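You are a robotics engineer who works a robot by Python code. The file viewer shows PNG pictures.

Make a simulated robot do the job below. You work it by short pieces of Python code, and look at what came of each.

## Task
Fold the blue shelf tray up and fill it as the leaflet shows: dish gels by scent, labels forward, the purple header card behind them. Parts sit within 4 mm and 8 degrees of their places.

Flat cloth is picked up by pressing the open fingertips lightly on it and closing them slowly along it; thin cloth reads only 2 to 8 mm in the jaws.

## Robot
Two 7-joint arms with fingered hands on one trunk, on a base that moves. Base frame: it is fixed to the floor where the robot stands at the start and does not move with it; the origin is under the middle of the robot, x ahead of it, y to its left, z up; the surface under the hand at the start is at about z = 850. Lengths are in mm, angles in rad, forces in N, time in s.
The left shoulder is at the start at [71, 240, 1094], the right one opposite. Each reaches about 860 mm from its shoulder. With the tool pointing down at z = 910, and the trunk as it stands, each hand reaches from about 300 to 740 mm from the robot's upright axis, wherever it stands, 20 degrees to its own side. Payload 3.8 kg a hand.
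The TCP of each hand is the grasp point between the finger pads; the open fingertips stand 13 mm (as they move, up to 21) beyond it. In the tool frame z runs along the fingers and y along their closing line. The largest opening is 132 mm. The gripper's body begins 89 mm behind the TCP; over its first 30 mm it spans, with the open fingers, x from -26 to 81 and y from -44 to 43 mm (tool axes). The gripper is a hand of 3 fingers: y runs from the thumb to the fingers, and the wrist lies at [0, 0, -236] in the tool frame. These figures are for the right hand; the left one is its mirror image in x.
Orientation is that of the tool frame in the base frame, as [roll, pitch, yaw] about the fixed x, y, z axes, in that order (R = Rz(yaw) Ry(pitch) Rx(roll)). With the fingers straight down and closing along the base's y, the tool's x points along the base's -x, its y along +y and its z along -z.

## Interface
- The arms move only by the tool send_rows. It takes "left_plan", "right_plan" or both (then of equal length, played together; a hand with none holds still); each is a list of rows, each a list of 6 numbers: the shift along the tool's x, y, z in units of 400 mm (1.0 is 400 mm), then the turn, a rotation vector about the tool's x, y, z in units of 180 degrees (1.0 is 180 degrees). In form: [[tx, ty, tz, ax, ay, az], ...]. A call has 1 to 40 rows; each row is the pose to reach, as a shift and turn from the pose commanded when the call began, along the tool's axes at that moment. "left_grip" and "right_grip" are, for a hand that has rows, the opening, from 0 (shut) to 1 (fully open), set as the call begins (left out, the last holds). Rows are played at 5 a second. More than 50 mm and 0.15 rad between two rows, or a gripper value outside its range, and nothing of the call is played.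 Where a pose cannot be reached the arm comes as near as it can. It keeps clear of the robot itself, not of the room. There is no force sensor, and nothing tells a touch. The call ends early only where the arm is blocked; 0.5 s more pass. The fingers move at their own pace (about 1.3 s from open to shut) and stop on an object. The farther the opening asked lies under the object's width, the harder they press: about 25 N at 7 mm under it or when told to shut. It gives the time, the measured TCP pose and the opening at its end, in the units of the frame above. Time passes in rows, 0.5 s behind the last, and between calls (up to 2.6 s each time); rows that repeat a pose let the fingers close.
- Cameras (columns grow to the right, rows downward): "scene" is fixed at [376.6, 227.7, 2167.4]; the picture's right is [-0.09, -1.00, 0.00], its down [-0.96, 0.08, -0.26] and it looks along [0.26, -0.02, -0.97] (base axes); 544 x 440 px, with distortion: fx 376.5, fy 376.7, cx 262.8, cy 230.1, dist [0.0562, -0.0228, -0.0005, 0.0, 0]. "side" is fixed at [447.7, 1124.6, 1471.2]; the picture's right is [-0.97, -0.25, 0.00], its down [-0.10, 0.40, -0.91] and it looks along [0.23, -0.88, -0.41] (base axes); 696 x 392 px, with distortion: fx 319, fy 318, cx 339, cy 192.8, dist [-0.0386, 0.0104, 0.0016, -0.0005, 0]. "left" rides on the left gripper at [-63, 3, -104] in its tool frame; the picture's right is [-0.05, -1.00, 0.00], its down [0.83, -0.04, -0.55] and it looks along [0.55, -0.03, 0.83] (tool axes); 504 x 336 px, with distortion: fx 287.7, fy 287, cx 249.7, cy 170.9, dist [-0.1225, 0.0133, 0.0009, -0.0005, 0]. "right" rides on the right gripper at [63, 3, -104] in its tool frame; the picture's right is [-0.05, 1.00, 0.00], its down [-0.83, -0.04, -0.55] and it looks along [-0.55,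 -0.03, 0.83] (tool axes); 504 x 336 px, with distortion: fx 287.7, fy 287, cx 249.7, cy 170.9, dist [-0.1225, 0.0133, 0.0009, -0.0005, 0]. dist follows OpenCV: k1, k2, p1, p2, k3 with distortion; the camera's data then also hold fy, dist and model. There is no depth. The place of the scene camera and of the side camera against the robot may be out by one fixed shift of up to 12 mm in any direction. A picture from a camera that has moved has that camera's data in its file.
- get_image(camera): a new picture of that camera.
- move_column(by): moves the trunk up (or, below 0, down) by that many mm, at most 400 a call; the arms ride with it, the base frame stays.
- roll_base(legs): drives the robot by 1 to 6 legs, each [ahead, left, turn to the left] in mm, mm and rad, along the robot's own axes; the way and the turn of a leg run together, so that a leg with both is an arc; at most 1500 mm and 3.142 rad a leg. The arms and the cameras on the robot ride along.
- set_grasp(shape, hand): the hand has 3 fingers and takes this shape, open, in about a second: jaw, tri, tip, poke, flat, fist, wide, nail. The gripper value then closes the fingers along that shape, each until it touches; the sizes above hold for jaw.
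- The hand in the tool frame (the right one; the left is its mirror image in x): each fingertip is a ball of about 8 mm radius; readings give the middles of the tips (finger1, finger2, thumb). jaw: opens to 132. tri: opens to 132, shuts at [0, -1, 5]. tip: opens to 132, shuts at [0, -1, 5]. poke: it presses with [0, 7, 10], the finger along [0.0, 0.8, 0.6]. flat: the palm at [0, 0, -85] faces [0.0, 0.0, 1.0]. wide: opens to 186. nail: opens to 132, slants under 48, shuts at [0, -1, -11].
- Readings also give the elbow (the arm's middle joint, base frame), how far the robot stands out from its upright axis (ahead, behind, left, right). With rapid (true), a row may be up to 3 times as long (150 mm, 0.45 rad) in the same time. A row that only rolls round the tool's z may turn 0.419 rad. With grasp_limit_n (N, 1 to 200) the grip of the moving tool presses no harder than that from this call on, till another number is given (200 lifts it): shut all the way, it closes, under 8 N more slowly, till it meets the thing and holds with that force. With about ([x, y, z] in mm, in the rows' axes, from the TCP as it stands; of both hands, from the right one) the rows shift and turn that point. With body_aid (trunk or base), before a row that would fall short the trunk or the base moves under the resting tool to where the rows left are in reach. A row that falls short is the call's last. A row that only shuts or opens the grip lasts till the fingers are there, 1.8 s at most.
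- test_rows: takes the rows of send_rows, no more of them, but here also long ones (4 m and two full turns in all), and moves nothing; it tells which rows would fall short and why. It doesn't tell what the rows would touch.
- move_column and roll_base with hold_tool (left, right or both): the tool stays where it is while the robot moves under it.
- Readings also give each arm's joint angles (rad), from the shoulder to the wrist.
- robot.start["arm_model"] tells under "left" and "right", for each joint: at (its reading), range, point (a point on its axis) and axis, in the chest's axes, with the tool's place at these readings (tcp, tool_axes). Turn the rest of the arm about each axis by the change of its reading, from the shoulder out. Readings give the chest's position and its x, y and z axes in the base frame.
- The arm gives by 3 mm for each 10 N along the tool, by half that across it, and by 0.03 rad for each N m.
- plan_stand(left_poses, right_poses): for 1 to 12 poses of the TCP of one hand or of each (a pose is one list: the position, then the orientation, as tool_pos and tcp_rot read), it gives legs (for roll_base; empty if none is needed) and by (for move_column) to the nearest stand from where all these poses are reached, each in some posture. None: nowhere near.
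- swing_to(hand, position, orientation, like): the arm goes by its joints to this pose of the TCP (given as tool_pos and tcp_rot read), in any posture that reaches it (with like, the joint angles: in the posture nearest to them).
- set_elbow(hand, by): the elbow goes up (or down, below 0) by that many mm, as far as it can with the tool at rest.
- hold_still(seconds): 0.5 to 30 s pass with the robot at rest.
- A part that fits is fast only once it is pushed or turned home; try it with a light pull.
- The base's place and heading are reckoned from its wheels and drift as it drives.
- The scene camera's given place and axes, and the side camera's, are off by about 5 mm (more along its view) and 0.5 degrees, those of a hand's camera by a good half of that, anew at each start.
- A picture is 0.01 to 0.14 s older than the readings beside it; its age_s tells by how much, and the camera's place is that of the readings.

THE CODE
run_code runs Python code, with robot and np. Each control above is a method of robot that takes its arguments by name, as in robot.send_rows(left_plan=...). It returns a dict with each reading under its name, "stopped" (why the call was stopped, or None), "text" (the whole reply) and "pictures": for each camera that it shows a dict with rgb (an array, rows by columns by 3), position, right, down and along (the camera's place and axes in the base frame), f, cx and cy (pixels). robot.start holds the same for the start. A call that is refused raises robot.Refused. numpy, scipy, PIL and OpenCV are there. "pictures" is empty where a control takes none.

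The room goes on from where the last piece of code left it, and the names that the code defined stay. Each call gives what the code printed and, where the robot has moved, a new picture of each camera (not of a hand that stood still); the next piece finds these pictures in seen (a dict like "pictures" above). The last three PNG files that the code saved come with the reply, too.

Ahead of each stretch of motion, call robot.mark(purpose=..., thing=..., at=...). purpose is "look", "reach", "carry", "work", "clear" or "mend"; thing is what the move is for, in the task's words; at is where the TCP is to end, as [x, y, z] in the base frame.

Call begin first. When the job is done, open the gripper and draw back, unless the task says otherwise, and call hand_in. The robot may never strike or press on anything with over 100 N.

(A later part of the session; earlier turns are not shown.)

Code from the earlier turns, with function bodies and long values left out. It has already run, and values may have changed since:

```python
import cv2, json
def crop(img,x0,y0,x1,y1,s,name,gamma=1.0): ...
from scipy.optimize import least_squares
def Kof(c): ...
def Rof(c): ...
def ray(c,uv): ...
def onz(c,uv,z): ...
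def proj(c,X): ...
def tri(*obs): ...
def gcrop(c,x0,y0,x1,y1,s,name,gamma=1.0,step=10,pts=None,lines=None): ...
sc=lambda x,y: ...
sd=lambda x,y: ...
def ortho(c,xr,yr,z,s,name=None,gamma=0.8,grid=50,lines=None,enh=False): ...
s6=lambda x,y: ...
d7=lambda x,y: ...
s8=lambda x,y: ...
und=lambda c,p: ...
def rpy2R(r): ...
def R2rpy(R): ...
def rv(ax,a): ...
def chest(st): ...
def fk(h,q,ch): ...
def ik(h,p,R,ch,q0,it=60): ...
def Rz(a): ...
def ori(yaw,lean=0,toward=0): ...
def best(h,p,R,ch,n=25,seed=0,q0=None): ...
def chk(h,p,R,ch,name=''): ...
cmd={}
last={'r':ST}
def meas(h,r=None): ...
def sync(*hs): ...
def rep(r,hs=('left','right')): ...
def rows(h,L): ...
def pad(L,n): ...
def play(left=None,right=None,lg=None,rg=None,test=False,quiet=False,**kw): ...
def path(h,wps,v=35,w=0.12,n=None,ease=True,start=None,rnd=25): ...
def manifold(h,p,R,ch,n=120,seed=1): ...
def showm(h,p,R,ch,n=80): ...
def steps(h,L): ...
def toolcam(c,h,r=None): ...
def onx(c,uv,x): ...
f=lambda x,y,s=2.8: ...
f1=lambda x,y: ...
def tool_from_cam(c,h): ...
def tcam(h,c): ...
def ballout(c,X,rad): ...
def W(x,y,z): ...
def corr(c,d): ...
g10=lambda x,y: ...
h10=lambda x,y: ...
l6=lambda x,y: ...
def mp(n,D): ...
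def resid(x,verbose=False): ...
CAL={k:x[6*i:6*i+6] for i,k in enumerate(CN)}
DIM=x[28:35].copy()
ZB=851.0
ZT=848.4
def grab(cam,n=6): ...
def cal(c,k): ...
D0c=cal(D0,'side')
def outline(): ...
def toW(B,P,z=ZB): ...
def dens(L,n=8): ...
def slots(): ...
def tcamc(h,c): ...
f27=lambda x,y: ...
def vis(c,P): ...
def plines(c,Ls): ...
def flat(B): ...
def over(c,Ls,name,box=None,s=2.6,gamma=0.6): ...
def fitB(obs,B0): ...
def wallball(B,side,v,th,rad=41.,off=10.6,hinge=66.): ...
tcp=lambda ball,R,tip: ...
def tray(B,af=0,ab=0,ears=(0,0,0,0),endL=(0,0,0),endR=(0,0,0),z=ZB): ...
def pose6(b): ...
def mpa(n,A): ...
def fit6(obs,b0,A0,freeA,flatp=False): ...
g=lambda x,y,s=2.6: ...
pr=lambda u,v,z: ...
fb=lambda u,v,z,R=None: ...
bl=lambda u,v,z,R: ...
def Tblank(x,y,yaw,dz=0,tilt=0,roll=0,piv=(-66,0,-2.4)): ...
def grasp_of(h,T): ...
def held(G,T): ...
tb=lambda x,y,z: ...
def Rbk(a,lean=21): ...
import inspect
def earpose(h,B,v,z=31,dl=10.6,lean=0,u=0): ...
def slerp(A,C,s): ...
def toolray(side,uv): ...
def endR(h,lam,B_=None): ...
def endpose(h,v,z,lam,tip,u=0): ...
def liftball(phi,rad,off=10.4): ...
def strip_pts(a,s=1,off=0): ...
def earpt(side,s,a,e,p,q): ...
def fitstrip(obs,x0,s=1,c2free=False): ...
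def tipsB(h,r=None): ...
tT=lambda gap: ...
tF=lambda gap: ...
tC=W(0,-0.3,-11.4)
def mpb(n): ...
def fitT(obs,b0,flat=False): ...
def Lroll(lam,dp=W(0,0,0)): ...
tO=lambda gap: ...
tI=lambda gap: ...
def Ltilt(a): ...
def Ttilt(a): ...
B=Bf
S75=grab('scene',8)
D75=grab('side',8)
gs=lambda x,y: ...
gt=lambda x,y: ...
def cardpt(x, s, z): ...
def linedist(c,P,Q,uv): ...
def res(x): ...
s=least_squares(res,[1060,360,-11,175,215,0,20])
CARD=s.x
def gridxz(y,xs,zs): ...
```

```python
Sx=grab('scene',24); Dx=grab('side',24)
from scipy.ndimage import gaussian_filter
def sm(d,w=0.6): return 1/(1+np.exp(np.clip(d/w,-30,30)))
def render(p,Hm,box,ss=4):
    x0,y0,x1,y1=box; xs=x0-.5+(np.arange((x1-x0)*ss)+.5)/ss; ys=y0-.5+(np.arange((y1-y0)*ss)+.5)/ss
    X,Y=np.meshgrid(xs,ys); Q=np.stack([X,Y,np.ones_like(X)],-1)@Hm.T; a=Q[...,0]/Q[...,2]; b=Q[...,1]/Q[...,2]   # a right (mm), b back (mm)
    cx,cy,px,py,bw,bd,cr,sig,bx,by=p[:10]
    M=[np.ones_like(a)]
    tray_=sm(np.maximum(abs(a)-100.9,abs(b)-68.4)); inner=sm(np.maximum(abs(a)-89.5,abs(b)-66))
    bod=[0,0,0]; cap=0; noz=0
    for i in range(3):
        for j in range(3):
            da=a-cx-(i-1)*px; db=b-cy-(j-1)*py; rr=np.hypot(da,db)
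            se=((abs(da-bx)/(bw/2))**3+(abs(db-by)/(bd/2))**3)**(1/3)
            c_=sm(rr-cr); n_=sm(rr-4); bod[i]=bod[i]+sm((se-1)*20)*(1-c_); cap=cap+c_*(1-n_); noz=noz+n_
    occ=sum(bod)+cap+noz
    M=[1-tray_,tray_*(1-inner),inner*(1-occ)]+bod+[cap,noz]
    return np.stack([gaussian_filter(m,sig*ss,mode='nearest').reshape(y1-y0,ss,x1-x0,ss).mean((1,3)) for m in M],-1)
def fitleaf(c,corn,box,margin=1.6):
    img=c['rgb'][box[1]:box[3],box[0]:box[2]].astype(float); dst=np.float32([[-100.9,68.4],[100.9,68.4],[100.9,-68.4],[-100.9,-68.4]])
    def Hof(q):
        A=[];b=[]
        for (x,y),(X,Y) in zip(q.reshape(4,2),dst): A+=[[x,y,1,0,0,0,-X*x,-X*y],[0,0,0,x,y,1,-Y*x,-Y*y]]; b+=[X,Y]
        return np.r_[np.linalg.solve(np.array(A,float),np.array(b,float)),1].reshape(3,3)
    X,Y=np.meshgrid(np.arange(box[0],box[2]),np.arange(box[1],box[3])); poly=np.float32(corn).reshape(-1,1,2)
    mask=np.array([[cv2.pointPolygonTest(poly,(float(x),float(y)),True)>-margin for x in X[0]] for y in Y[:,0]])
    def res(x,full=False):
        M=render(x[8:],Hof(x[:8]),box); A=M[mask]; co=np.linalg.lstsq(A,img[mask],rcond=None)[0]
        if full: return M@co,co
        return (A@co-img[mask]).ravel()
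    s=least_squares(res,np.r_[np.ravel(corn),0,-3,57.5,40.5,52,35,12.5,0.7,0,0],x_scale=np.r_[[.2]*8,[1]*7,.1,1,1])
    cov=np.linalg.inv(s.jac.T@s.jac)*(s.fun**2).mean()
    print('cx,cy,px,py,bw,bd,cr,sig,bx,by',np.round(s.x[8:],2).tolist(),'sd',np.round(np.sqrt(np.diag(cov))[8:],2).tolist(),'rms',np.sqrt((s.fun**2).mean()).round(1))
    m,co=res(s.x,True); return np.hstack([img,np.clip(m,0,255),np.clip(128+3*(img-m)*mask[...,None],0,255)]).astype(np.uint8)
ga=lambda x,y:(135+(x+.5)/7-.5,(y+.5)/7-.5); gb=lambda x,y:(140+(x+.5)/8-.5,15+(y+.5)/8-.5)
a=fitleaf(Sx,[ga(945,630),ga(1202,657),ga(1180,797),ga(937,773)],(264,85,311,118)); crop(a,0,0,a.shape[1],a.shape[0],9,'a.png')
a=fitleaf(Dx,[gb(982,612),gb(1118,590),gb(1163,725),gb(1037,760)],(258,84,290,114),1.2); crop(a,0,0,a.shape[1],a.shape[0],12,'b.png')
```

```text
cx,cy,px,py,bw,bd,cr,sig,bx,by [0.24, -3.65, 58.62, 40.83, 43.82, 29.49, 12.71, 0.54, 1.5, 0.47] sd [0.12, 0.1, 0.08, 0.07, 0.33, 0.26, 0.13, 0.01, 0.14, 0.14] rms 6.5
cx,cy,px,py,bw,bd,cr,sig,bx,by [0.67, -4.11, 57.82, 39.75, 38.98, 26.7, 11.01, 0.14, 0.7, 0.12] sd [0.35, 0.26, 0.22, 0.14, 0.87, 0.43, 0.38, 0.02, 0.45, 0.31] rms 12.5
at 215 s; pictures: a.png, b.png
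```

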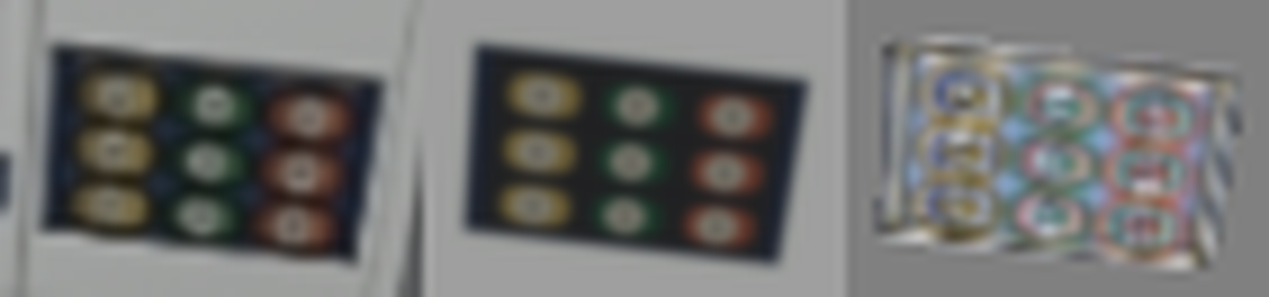

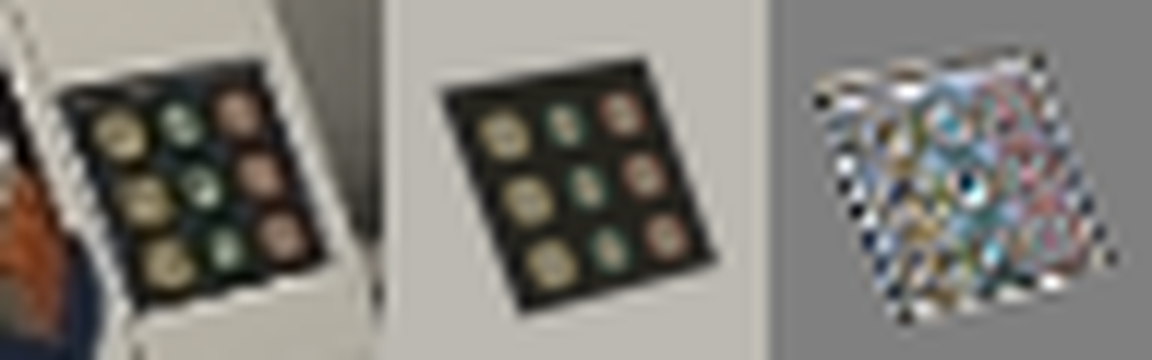

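```python
L=[endpose('right',v,z,lam,tC) for v,z,lam in ((97,16.5,22),(96.5,15,16),(96.5,14,10),(96.5,14,4),(96.5,15,1),(96.5,17,1))]
r=play(right=L,rg=0); print(tipsB('right'))
L76=grab('left',4); gcrop(L76,130,230,350,336,6,'b.png',0.4,step=20)
Bn=np.array([640,400,0.])
G=grasp_of('right',Tblank(*B))
p0,R0=cmd['left']; park=(W(520,690,1085),ori(60))
LL=[(p0+W(0,0,13),R0)]; LL+=path('left',[(p0+W(0,0,100),R0),(W(560,560,1030),slerp(R0,park[1],0.5)),park],v=40,start=LL[-1],rnd=25)
n=9; ss=(1-np.cos(np.pi*np.arange(1,n+1)/n))/2
LR=[cmd['right']]*5+[held(G,Tblank(*(B+s*(Bn-B)))) for s in ss]
print(len(LL),steps('left',LL),steps('right',LR)); play(left=LL,right=LR,test=True)
```

```text
t 216.4 stopped None
  right [619.7 357.6 856.4] err [ 2.7 -1.3 -0.2] rot [ 0.5  0.1 -0.2] gap 7.2 q [1.81, 1.07, -1.35, 1.77, 1.63, -1.44, -0.77] elb [463.1, 100.6, 1123.8]
[[ -10.3  -87.7   18.5]
 [  13.9  -87.8   18.3]
 [   2.  -108.8   18.7]]
13 (np.float64(37.18493476957099), 0.11117947757945854) (np.float64(10.325636944620328), 0.05409354932745718)
every row is in reach
left fingertips at the last pose, as now bent (base frame): [[514.0, 706.0, 1083.0], [502.0, 685.0, 1081.0], [530.0, 683.0, 1084.0]]
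right fingertips at the last pose, as now bent (base frame): [[629.0, 314.0, 870.0], [653.0, 314.0, 870.0], [641.0, 293.0, 870.0]]
at 216 s; pictures: scene, right, side, b.png
```

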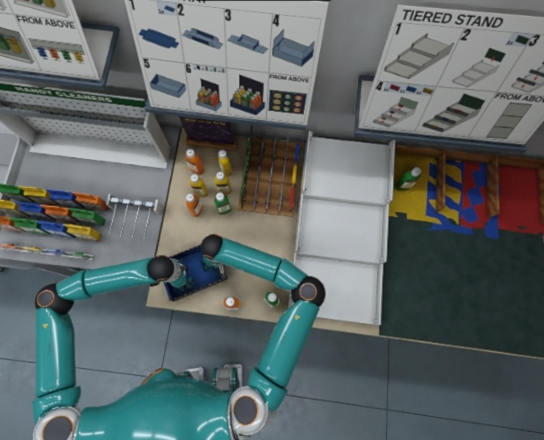

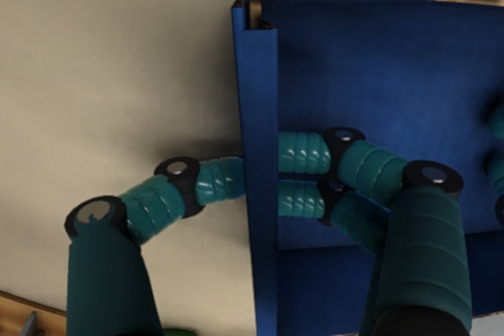

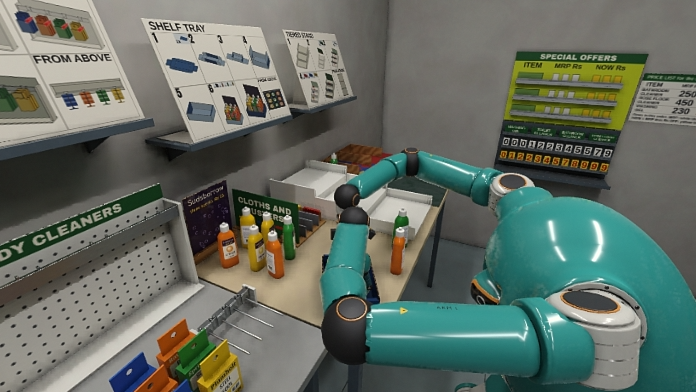

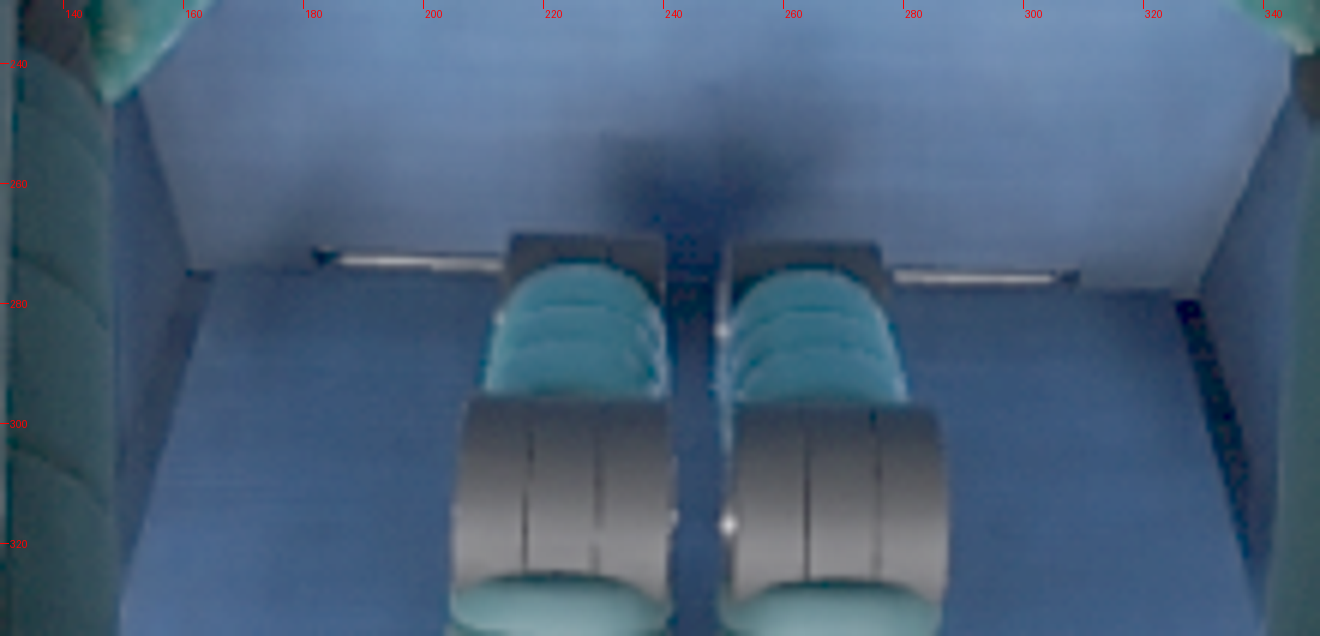

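```python
robot.mark(purpose='carry',thing='blue shelf tray',at=[float(x) for x in LR[-1][0]])
r=play(left=LL,right=LR,lg=40/132,rg=0)
B=Bn.copy()
p0,R0=cmd['right']
robot.mark(purpose='clear',thing='blue shelf tray',at=[float(x) for x in p0+W(-20,10,150)])
L=[(p0,R0)]+path('right',[(p0+W(0,0,70),R0),(p0+W(-20,10,160),R0)],v=40)
r=play(right=L,rg=32/132)
R77=grab('right',4); L77=grab('left',4); S77=grab('scene',6); D77=grab('side',6)
Ls=tray(B,87,87,ears=(90,90,90,90),endL=(88,90,90),endR=(88,90,90))
over(R77,Ls,'a.png'); ortho(S77,(420,760),(150,560),ZB+52,3,'b.png',lines=Ls); over(D77,Ls,'c.png',box=(290,190,430,320),s=8)
```

```text
t 220.3 stopped None
  left [ 518.7  690.  1084.6] err [-1.3  0.  -0.4] rot [-0.1  0.1  0.2] gap 39.4 q [2.19, 1.31, -1.12, 1.98, -1.07, 1.83, 0.74] elb [407.5, 953.6, 1230.2]
  right [640.8 303.5 855.8] err [ 0.8 -0.5 -0.8] rot [ 0.3 -0.2  0.1] gap 6.2 q [1.8, 1.17, -1.36, 1.72, 1.65, -1.42, -0.61] elb [445.0, 73.6, 1129.3]
t 223.4 stopped None
  right [ 620.1  314.2 1014.8] err [ 0.1  0.2 -1.8] rot [ 0.3 -0.2 -0. ] gap 31.5 q [2.04, 1.21, -1.23, 1.71, 1.85, -1.71, -0.57] elb [437.9, 80.7, 1197.6]
at 223 s; pictures: scene, right, left, side, a.png, b.png, c.png
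```

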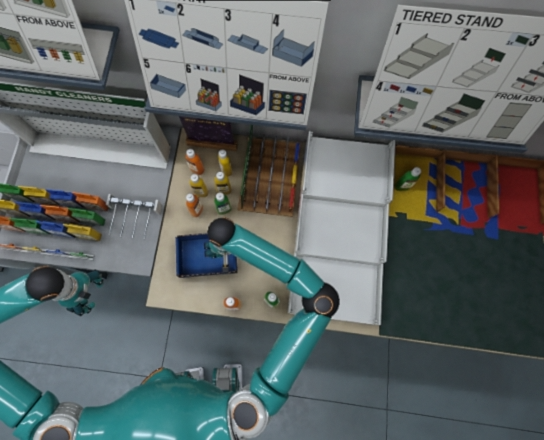

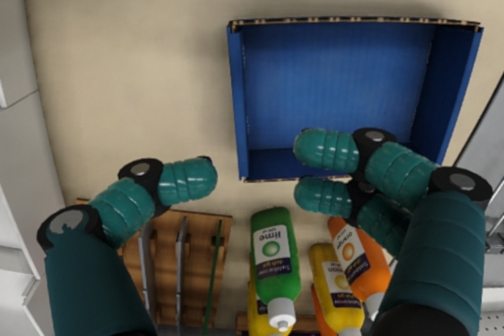

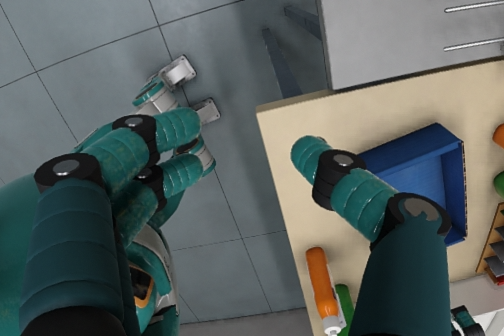

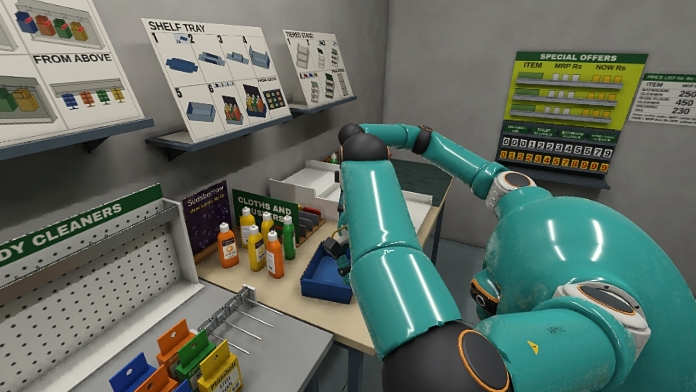

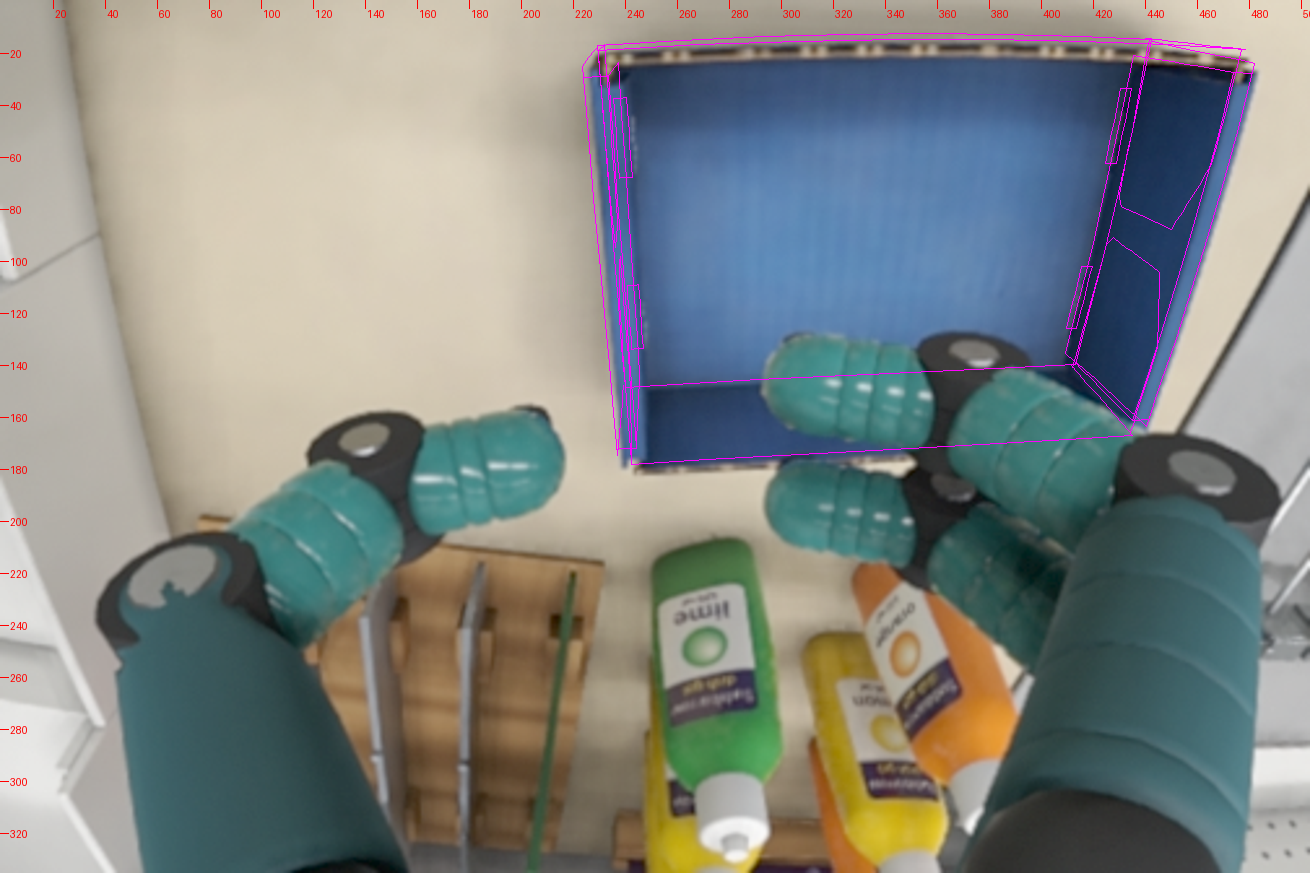

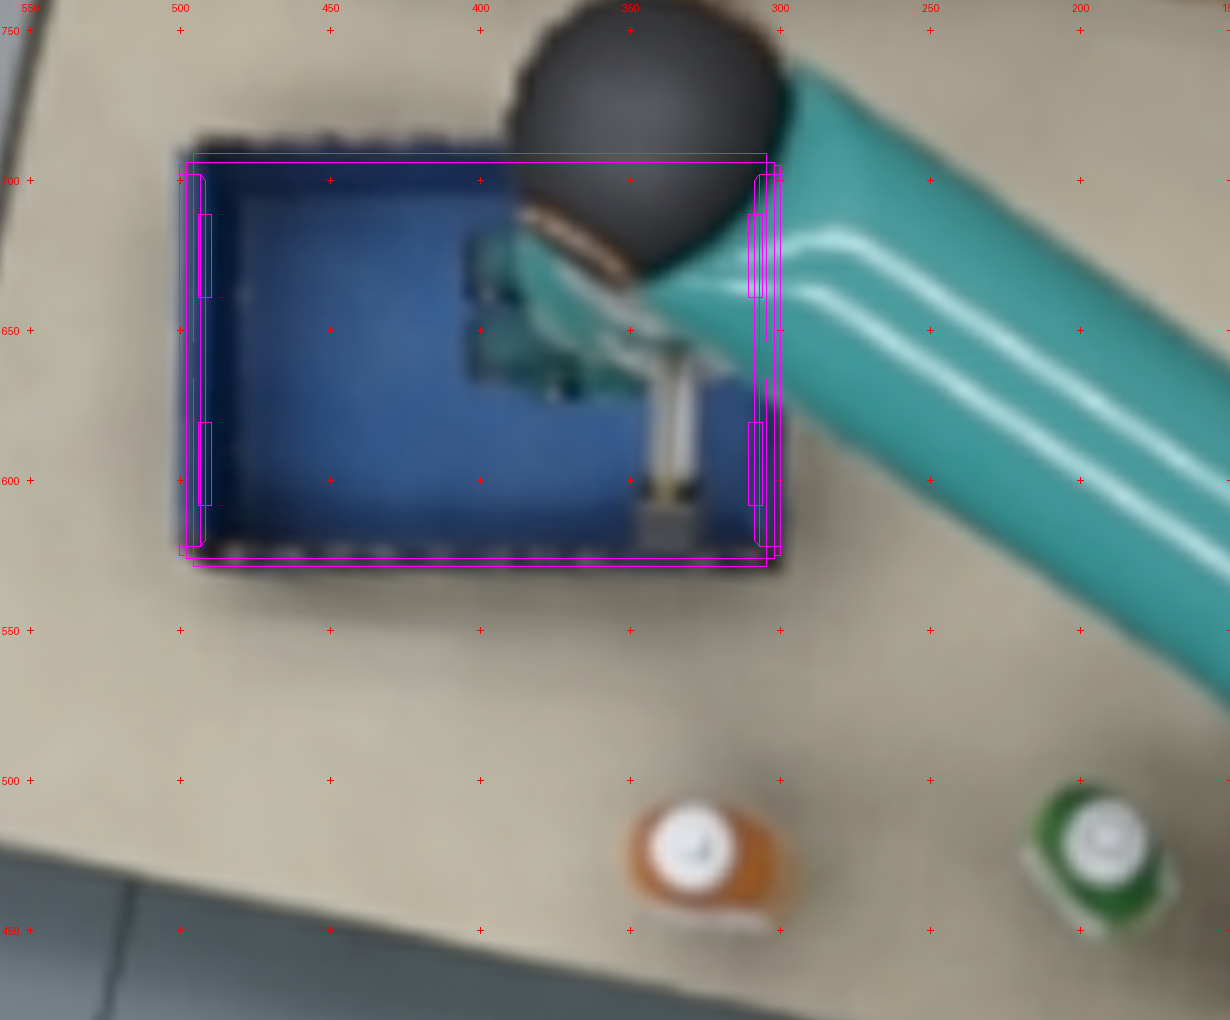

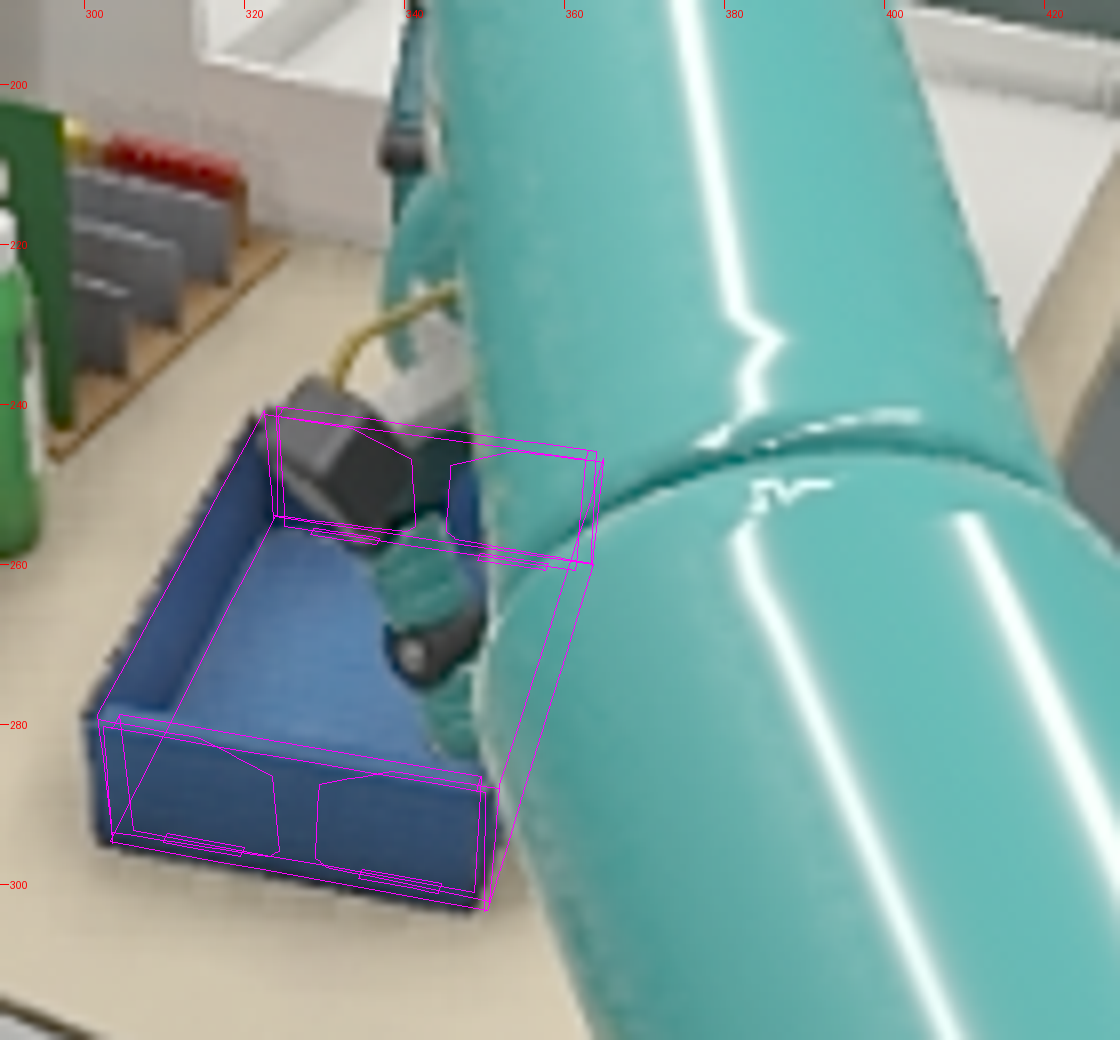

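```python
import inspect
print(last['r']['text'])
S=grab('scene',8); D=grab('side',8); Rc=grab('right',6); Lc=grab('left',6)
gcrop(S,0,0,544,440,2.2,'s.png',0.8,step=20)
gcrop(D,0,0,696,392,2,'d.png',0.8,step=20)
gcrop(Lc,0,0,504,336,2.4,'l.png',0.8,step=20)
```

```text
time_s: 223.4
left_tool_pos: [518.7, 689.9, 1084.5]
left_tcp_rot: [3.14, -0.002, -2.091]
left_finger_gap: 39.4
left_shape: jaw
left_fingertips: [[-12.3, 28.4, 4.9], [11.7, 27.8, 6.2], [-0.8, -29.6, 4.3]]
left_joint angles: [2.178, 1.307, -1.121, 1.977, -1.073, 1.826, 0.737]
left_elbow: [406.5, 953.1, 1232.4]
right_tool_pos: [620.1, 314.2, 1014.8]
right_tcp_rot: [3.119, 0.003, 3.141]
right_finger_gap: 31.5
right_shape: nail
right_fingertips: [[11.4, 24.6, -10.3], [-12.0, 23.9, -10.6], [0.0, -25.1, -12.4]]
right_joint angles: [2.039, 1.211, -1.227, 1.714, 1.852, -1.712, -0.571]
right_elbow: [437.9, 80.7, 1197.6]
right joints allow a turn about the tool's z of: [3.665, -2.443]
trunk travel left (down, up): [-400.0, 81.0]
robot x, y, heading: [111.7, 508.4, -0.0]
stands out: [558.0, 280.0, 509.0, 496.0]
chest position: [145.0, 508.9, 1102.9]
chest axes: [[0.9169, 0.0024, -0.399], [-0.0027, 1.0, 0.0], [0.399, 0.001, 0.9169]]
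at 223 s; pictures: s.png, d.png, l.png
```

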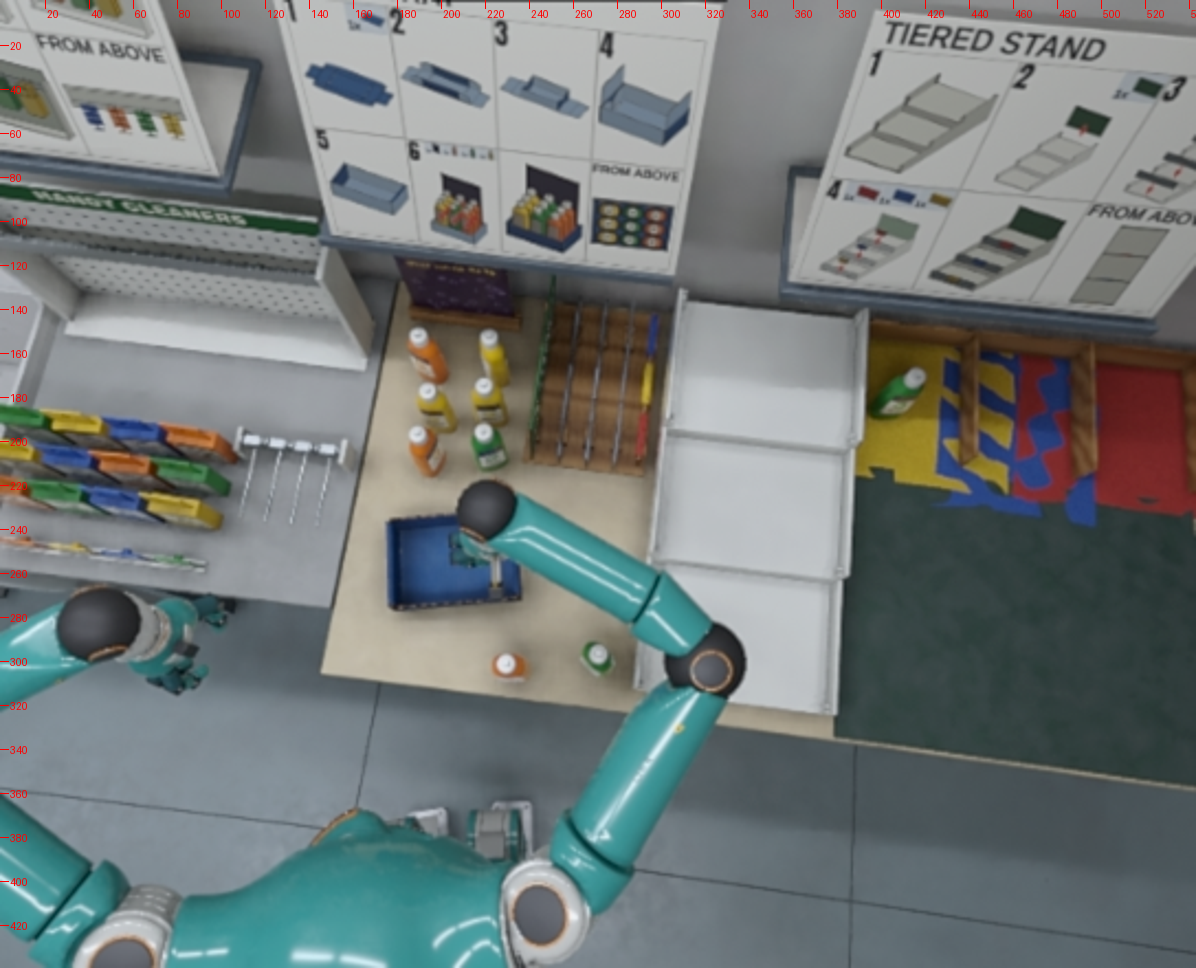

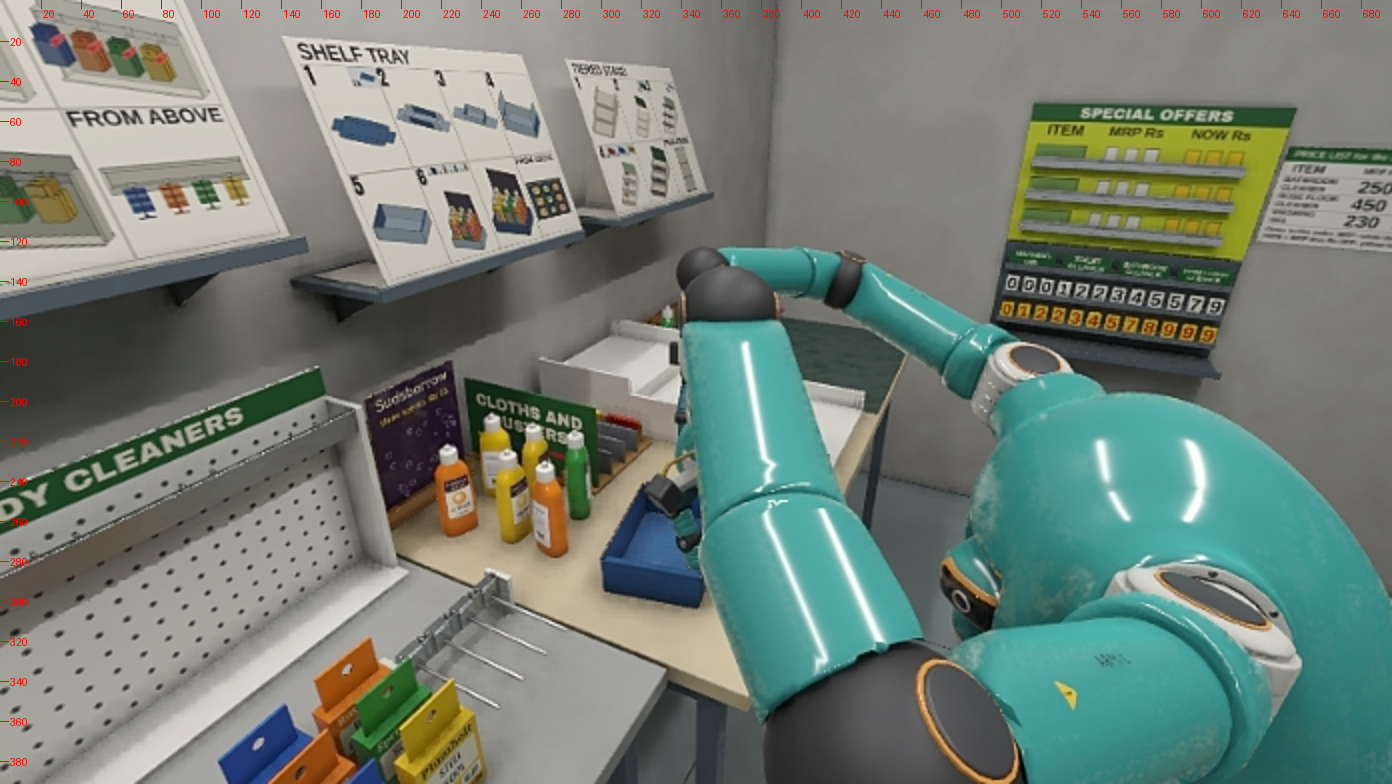

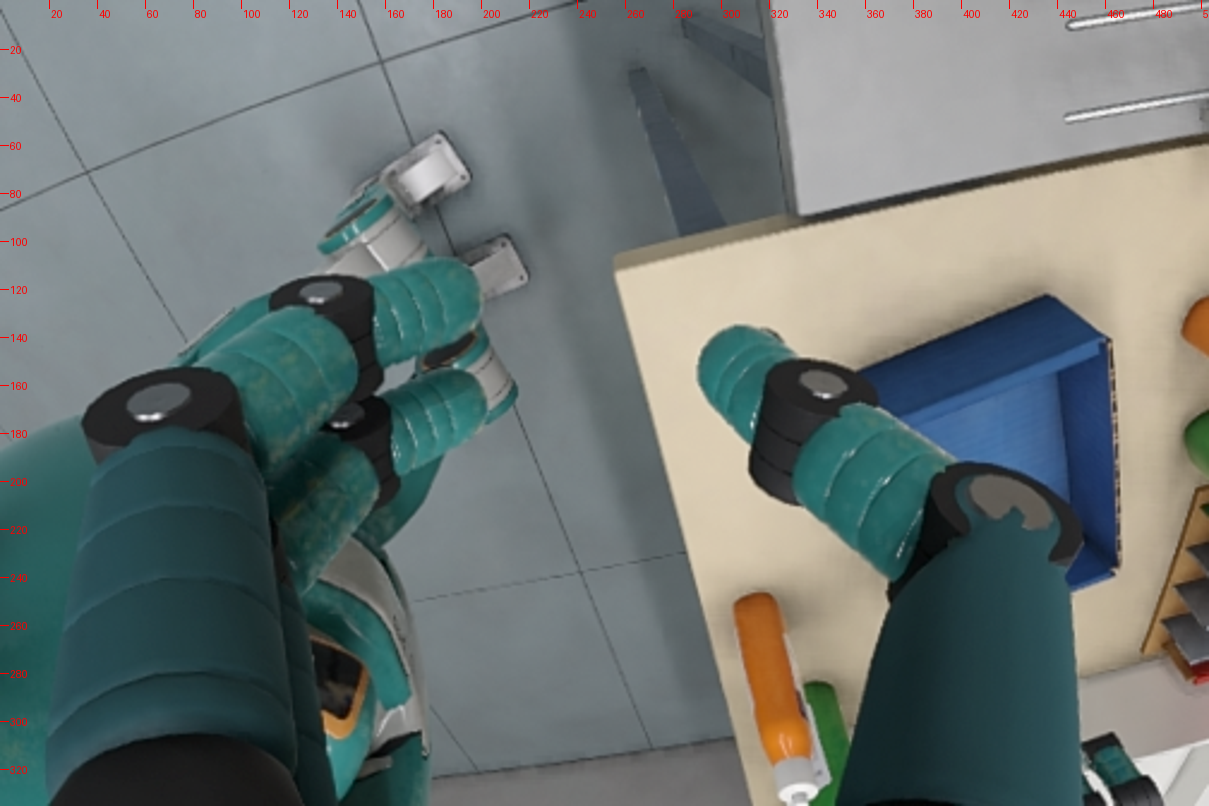

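```python
gcrop(S,185,60,315,125,9,'a.png',0.8,step=10)
gcrop(S,210,280,290,320,14,'b.png',0.8,step=5)
gcrop(Rc,0,0,504,336,2.4,'c.png',0.8,step=20)
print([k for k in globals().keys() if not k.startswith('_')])
```

```text
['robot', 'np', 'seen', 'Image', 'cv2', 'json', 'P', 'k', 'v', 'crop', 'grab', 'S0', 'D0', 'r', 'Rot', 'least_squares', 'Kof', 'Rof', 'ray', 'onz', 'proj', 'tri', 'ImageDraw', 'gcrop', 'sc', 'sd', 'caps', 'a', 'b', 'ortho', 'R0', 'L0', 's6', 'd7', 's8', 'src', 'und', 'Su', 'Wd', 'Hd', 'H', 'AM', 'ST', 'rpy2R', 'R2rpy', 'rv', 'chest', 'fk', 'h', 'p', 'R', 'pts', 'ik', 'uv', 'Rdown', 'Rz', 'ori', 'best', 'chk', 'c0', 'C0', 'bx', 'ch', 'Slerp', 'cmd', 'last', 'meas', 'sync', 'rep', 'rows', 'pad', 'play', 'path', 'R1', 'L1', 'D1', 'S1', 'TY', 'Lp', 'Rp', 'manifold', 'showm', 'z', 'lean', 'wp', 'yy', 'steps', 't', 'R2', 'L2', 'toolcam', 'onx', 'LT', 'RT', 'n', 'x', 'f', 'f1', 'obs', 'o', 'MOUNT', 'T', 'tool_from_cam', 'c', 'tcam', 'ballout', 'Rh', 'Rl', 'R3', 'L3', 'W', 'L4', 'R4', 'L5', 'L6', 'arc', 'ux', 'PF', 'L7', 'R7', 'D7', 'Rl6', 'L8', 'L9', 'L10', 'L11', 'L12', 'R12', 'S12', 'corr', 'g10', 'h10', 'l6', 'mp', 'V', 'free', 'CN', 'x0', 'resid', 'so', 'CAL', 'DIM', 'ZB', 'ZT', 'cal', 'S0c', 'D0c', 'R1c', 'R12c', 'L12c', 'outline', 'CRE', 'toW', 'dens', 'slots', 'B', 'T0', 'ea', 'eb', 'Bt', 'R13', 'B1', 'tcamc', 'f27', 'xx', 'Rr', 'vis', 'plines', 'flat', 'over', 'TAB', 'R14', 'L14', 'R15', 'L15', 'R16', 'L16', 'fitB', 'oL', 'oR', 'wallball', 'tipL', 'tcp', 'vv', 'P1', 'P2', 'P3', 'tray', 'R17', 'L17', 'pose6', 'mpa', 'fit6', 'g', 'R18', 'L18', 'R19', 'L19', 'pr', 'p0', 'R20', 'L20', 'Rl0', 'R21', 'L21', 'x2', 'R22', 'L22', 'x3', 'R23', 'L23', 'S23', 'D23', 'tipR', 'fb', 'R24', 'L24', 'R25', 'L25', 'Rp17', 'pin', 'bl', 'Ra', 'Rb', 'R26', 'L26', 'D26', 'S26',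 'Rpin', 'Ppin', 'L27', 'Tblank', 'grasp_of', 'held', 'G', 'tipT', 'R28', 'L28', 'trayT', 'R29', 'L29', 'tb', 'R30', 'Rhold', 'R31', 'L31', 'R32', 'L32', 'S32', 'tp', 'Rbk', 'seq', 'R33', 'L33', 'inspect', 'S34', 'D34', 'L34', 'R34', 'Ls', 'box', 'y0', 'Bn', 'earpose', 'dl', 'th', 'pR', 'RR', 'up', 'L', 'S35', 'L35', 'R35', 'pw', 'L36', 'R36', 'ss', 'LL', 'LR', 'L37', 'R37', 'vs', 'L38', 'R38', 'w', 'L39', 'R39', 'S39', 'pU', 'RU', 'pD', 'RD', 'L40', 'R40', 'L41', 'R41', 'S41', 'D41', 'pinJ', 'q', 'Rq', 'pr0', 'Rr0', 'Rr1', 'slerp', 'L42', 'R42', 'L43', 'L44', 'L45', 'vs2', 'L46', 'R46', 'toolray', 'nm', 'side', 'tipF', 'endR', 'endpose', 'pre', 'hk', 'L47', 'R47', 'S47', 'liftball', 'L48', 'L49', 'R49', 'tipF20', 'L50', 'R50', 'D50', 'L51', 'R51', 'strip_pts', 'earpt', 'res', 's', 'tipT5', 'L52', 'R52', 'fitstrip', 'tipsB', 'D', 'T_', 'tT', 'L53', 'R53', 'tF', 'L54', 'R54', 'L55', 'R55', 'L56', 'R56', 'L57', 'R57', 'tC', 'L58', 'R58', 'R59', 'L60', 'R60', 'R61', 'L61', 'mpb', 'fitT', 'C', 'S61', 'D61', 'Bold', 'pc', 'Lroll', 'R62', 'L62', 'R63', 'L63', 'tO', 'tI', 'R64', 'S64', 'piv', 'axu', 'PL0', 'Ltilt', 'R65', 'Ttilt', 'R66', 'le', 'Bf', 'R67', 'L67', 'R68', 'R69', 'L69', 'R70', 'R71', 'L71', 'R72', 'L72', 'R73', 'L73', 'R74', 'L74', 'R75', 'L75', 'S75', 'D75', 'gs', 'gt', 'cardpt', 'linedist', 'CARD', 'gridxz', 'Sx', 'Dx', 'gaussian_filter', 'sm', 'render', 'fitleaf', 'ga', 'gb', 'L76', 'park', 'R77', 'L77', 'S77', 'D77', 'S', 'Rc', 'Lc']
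at 223 s; pictures: a.png, b.png, c.png
```

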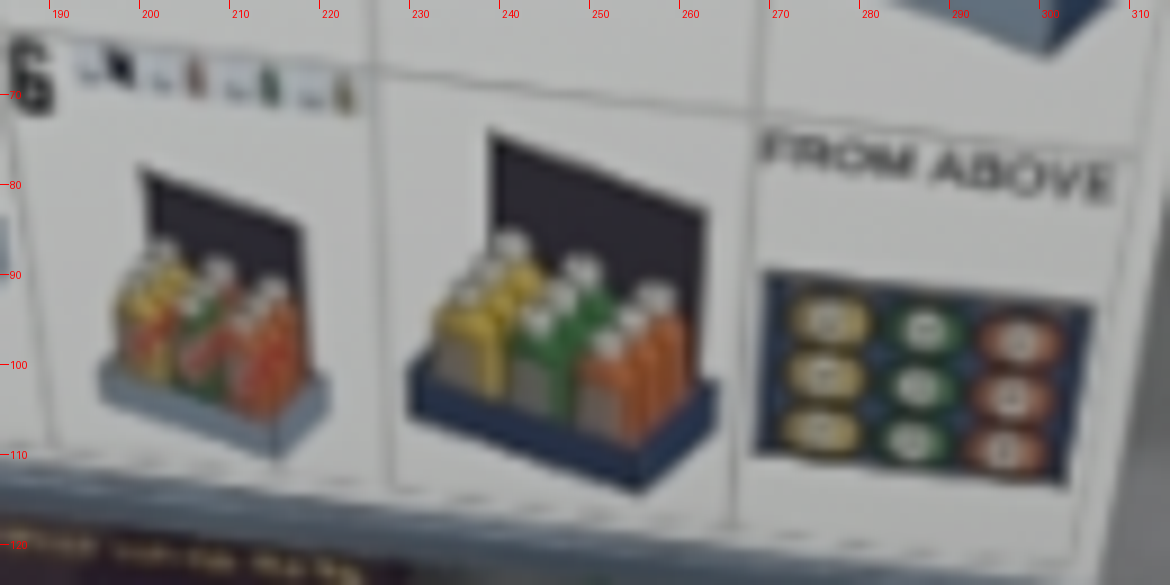

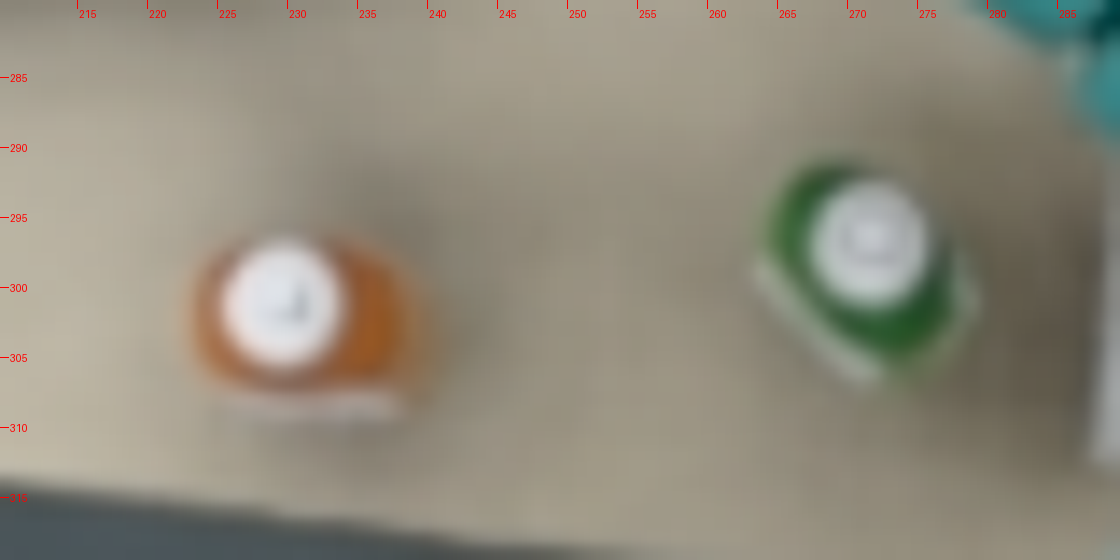

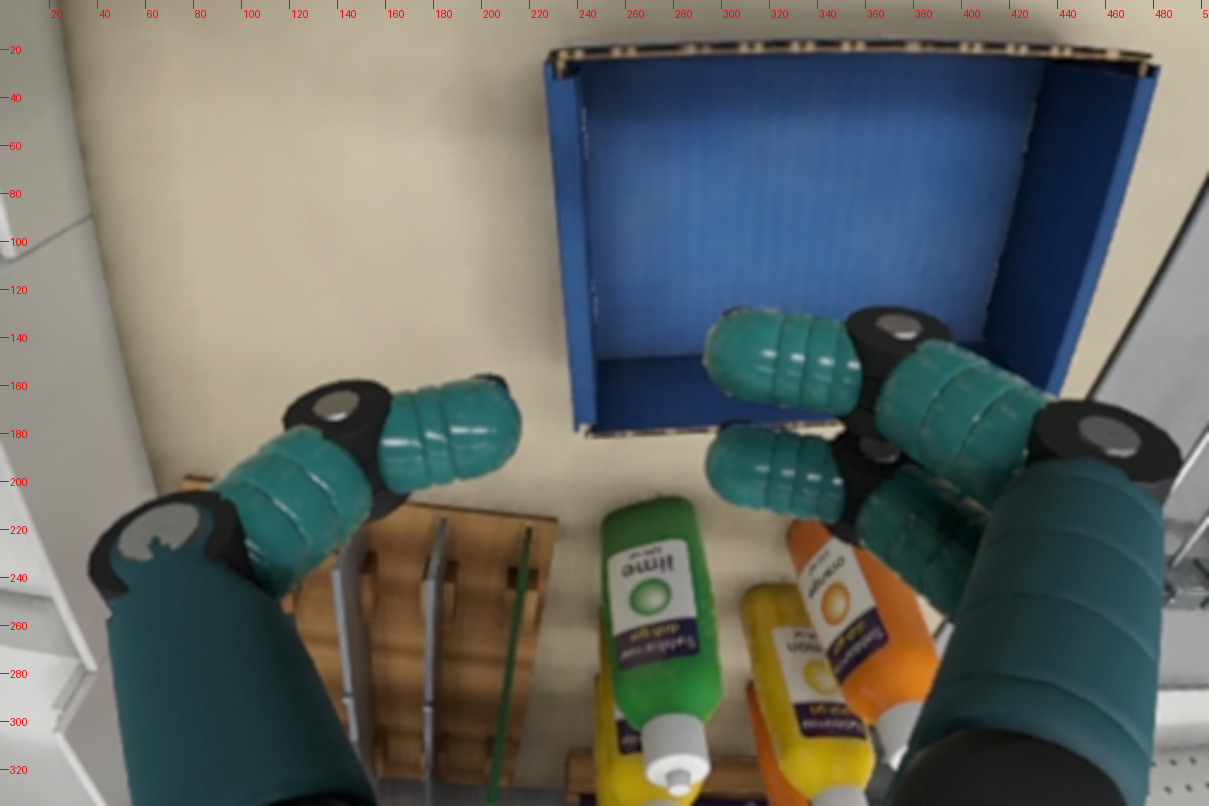

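```python
print(DIM); print(CAL)
Ls=tray((641.5,400.5,0),87,87,90,endL=None,endR=None) if False else None
```

```text
[ 34.6  91.7 118.4  95.6  60.  209.2  13.8]
{'left': array([-0.4, -0.3, -3. ,  0.1,  0.2,  0.1]), 'right': array([-1.3, -2.9, -7.3, -0.1, -0. , -0. ]), 'scene': array([-5.2,  2.2, 14.3, -0.3,  0.2,  0.1]), 'side': array([ 1.5,  6.9, -2.9, -0.1,  0.1,  0. ])}
at 223 s; pictures: none, as the robot has not moved
```

```python
Ls=tray((641.5,400.5,0),87,87,(90,90,90,90),(88,92,90),(88,92,90))
over(Rc,Ls,'a.png',(210,0,504,200),4.2,0.6)
gcrop(Rc,210,0,504,200,4.2,'b.png',0.5,step=10)
over(S,Ls,'c.png',(165,220,250,285),12,0.6)
```

```text
at 223 s; pictures: a.png, b.png, c.png
```

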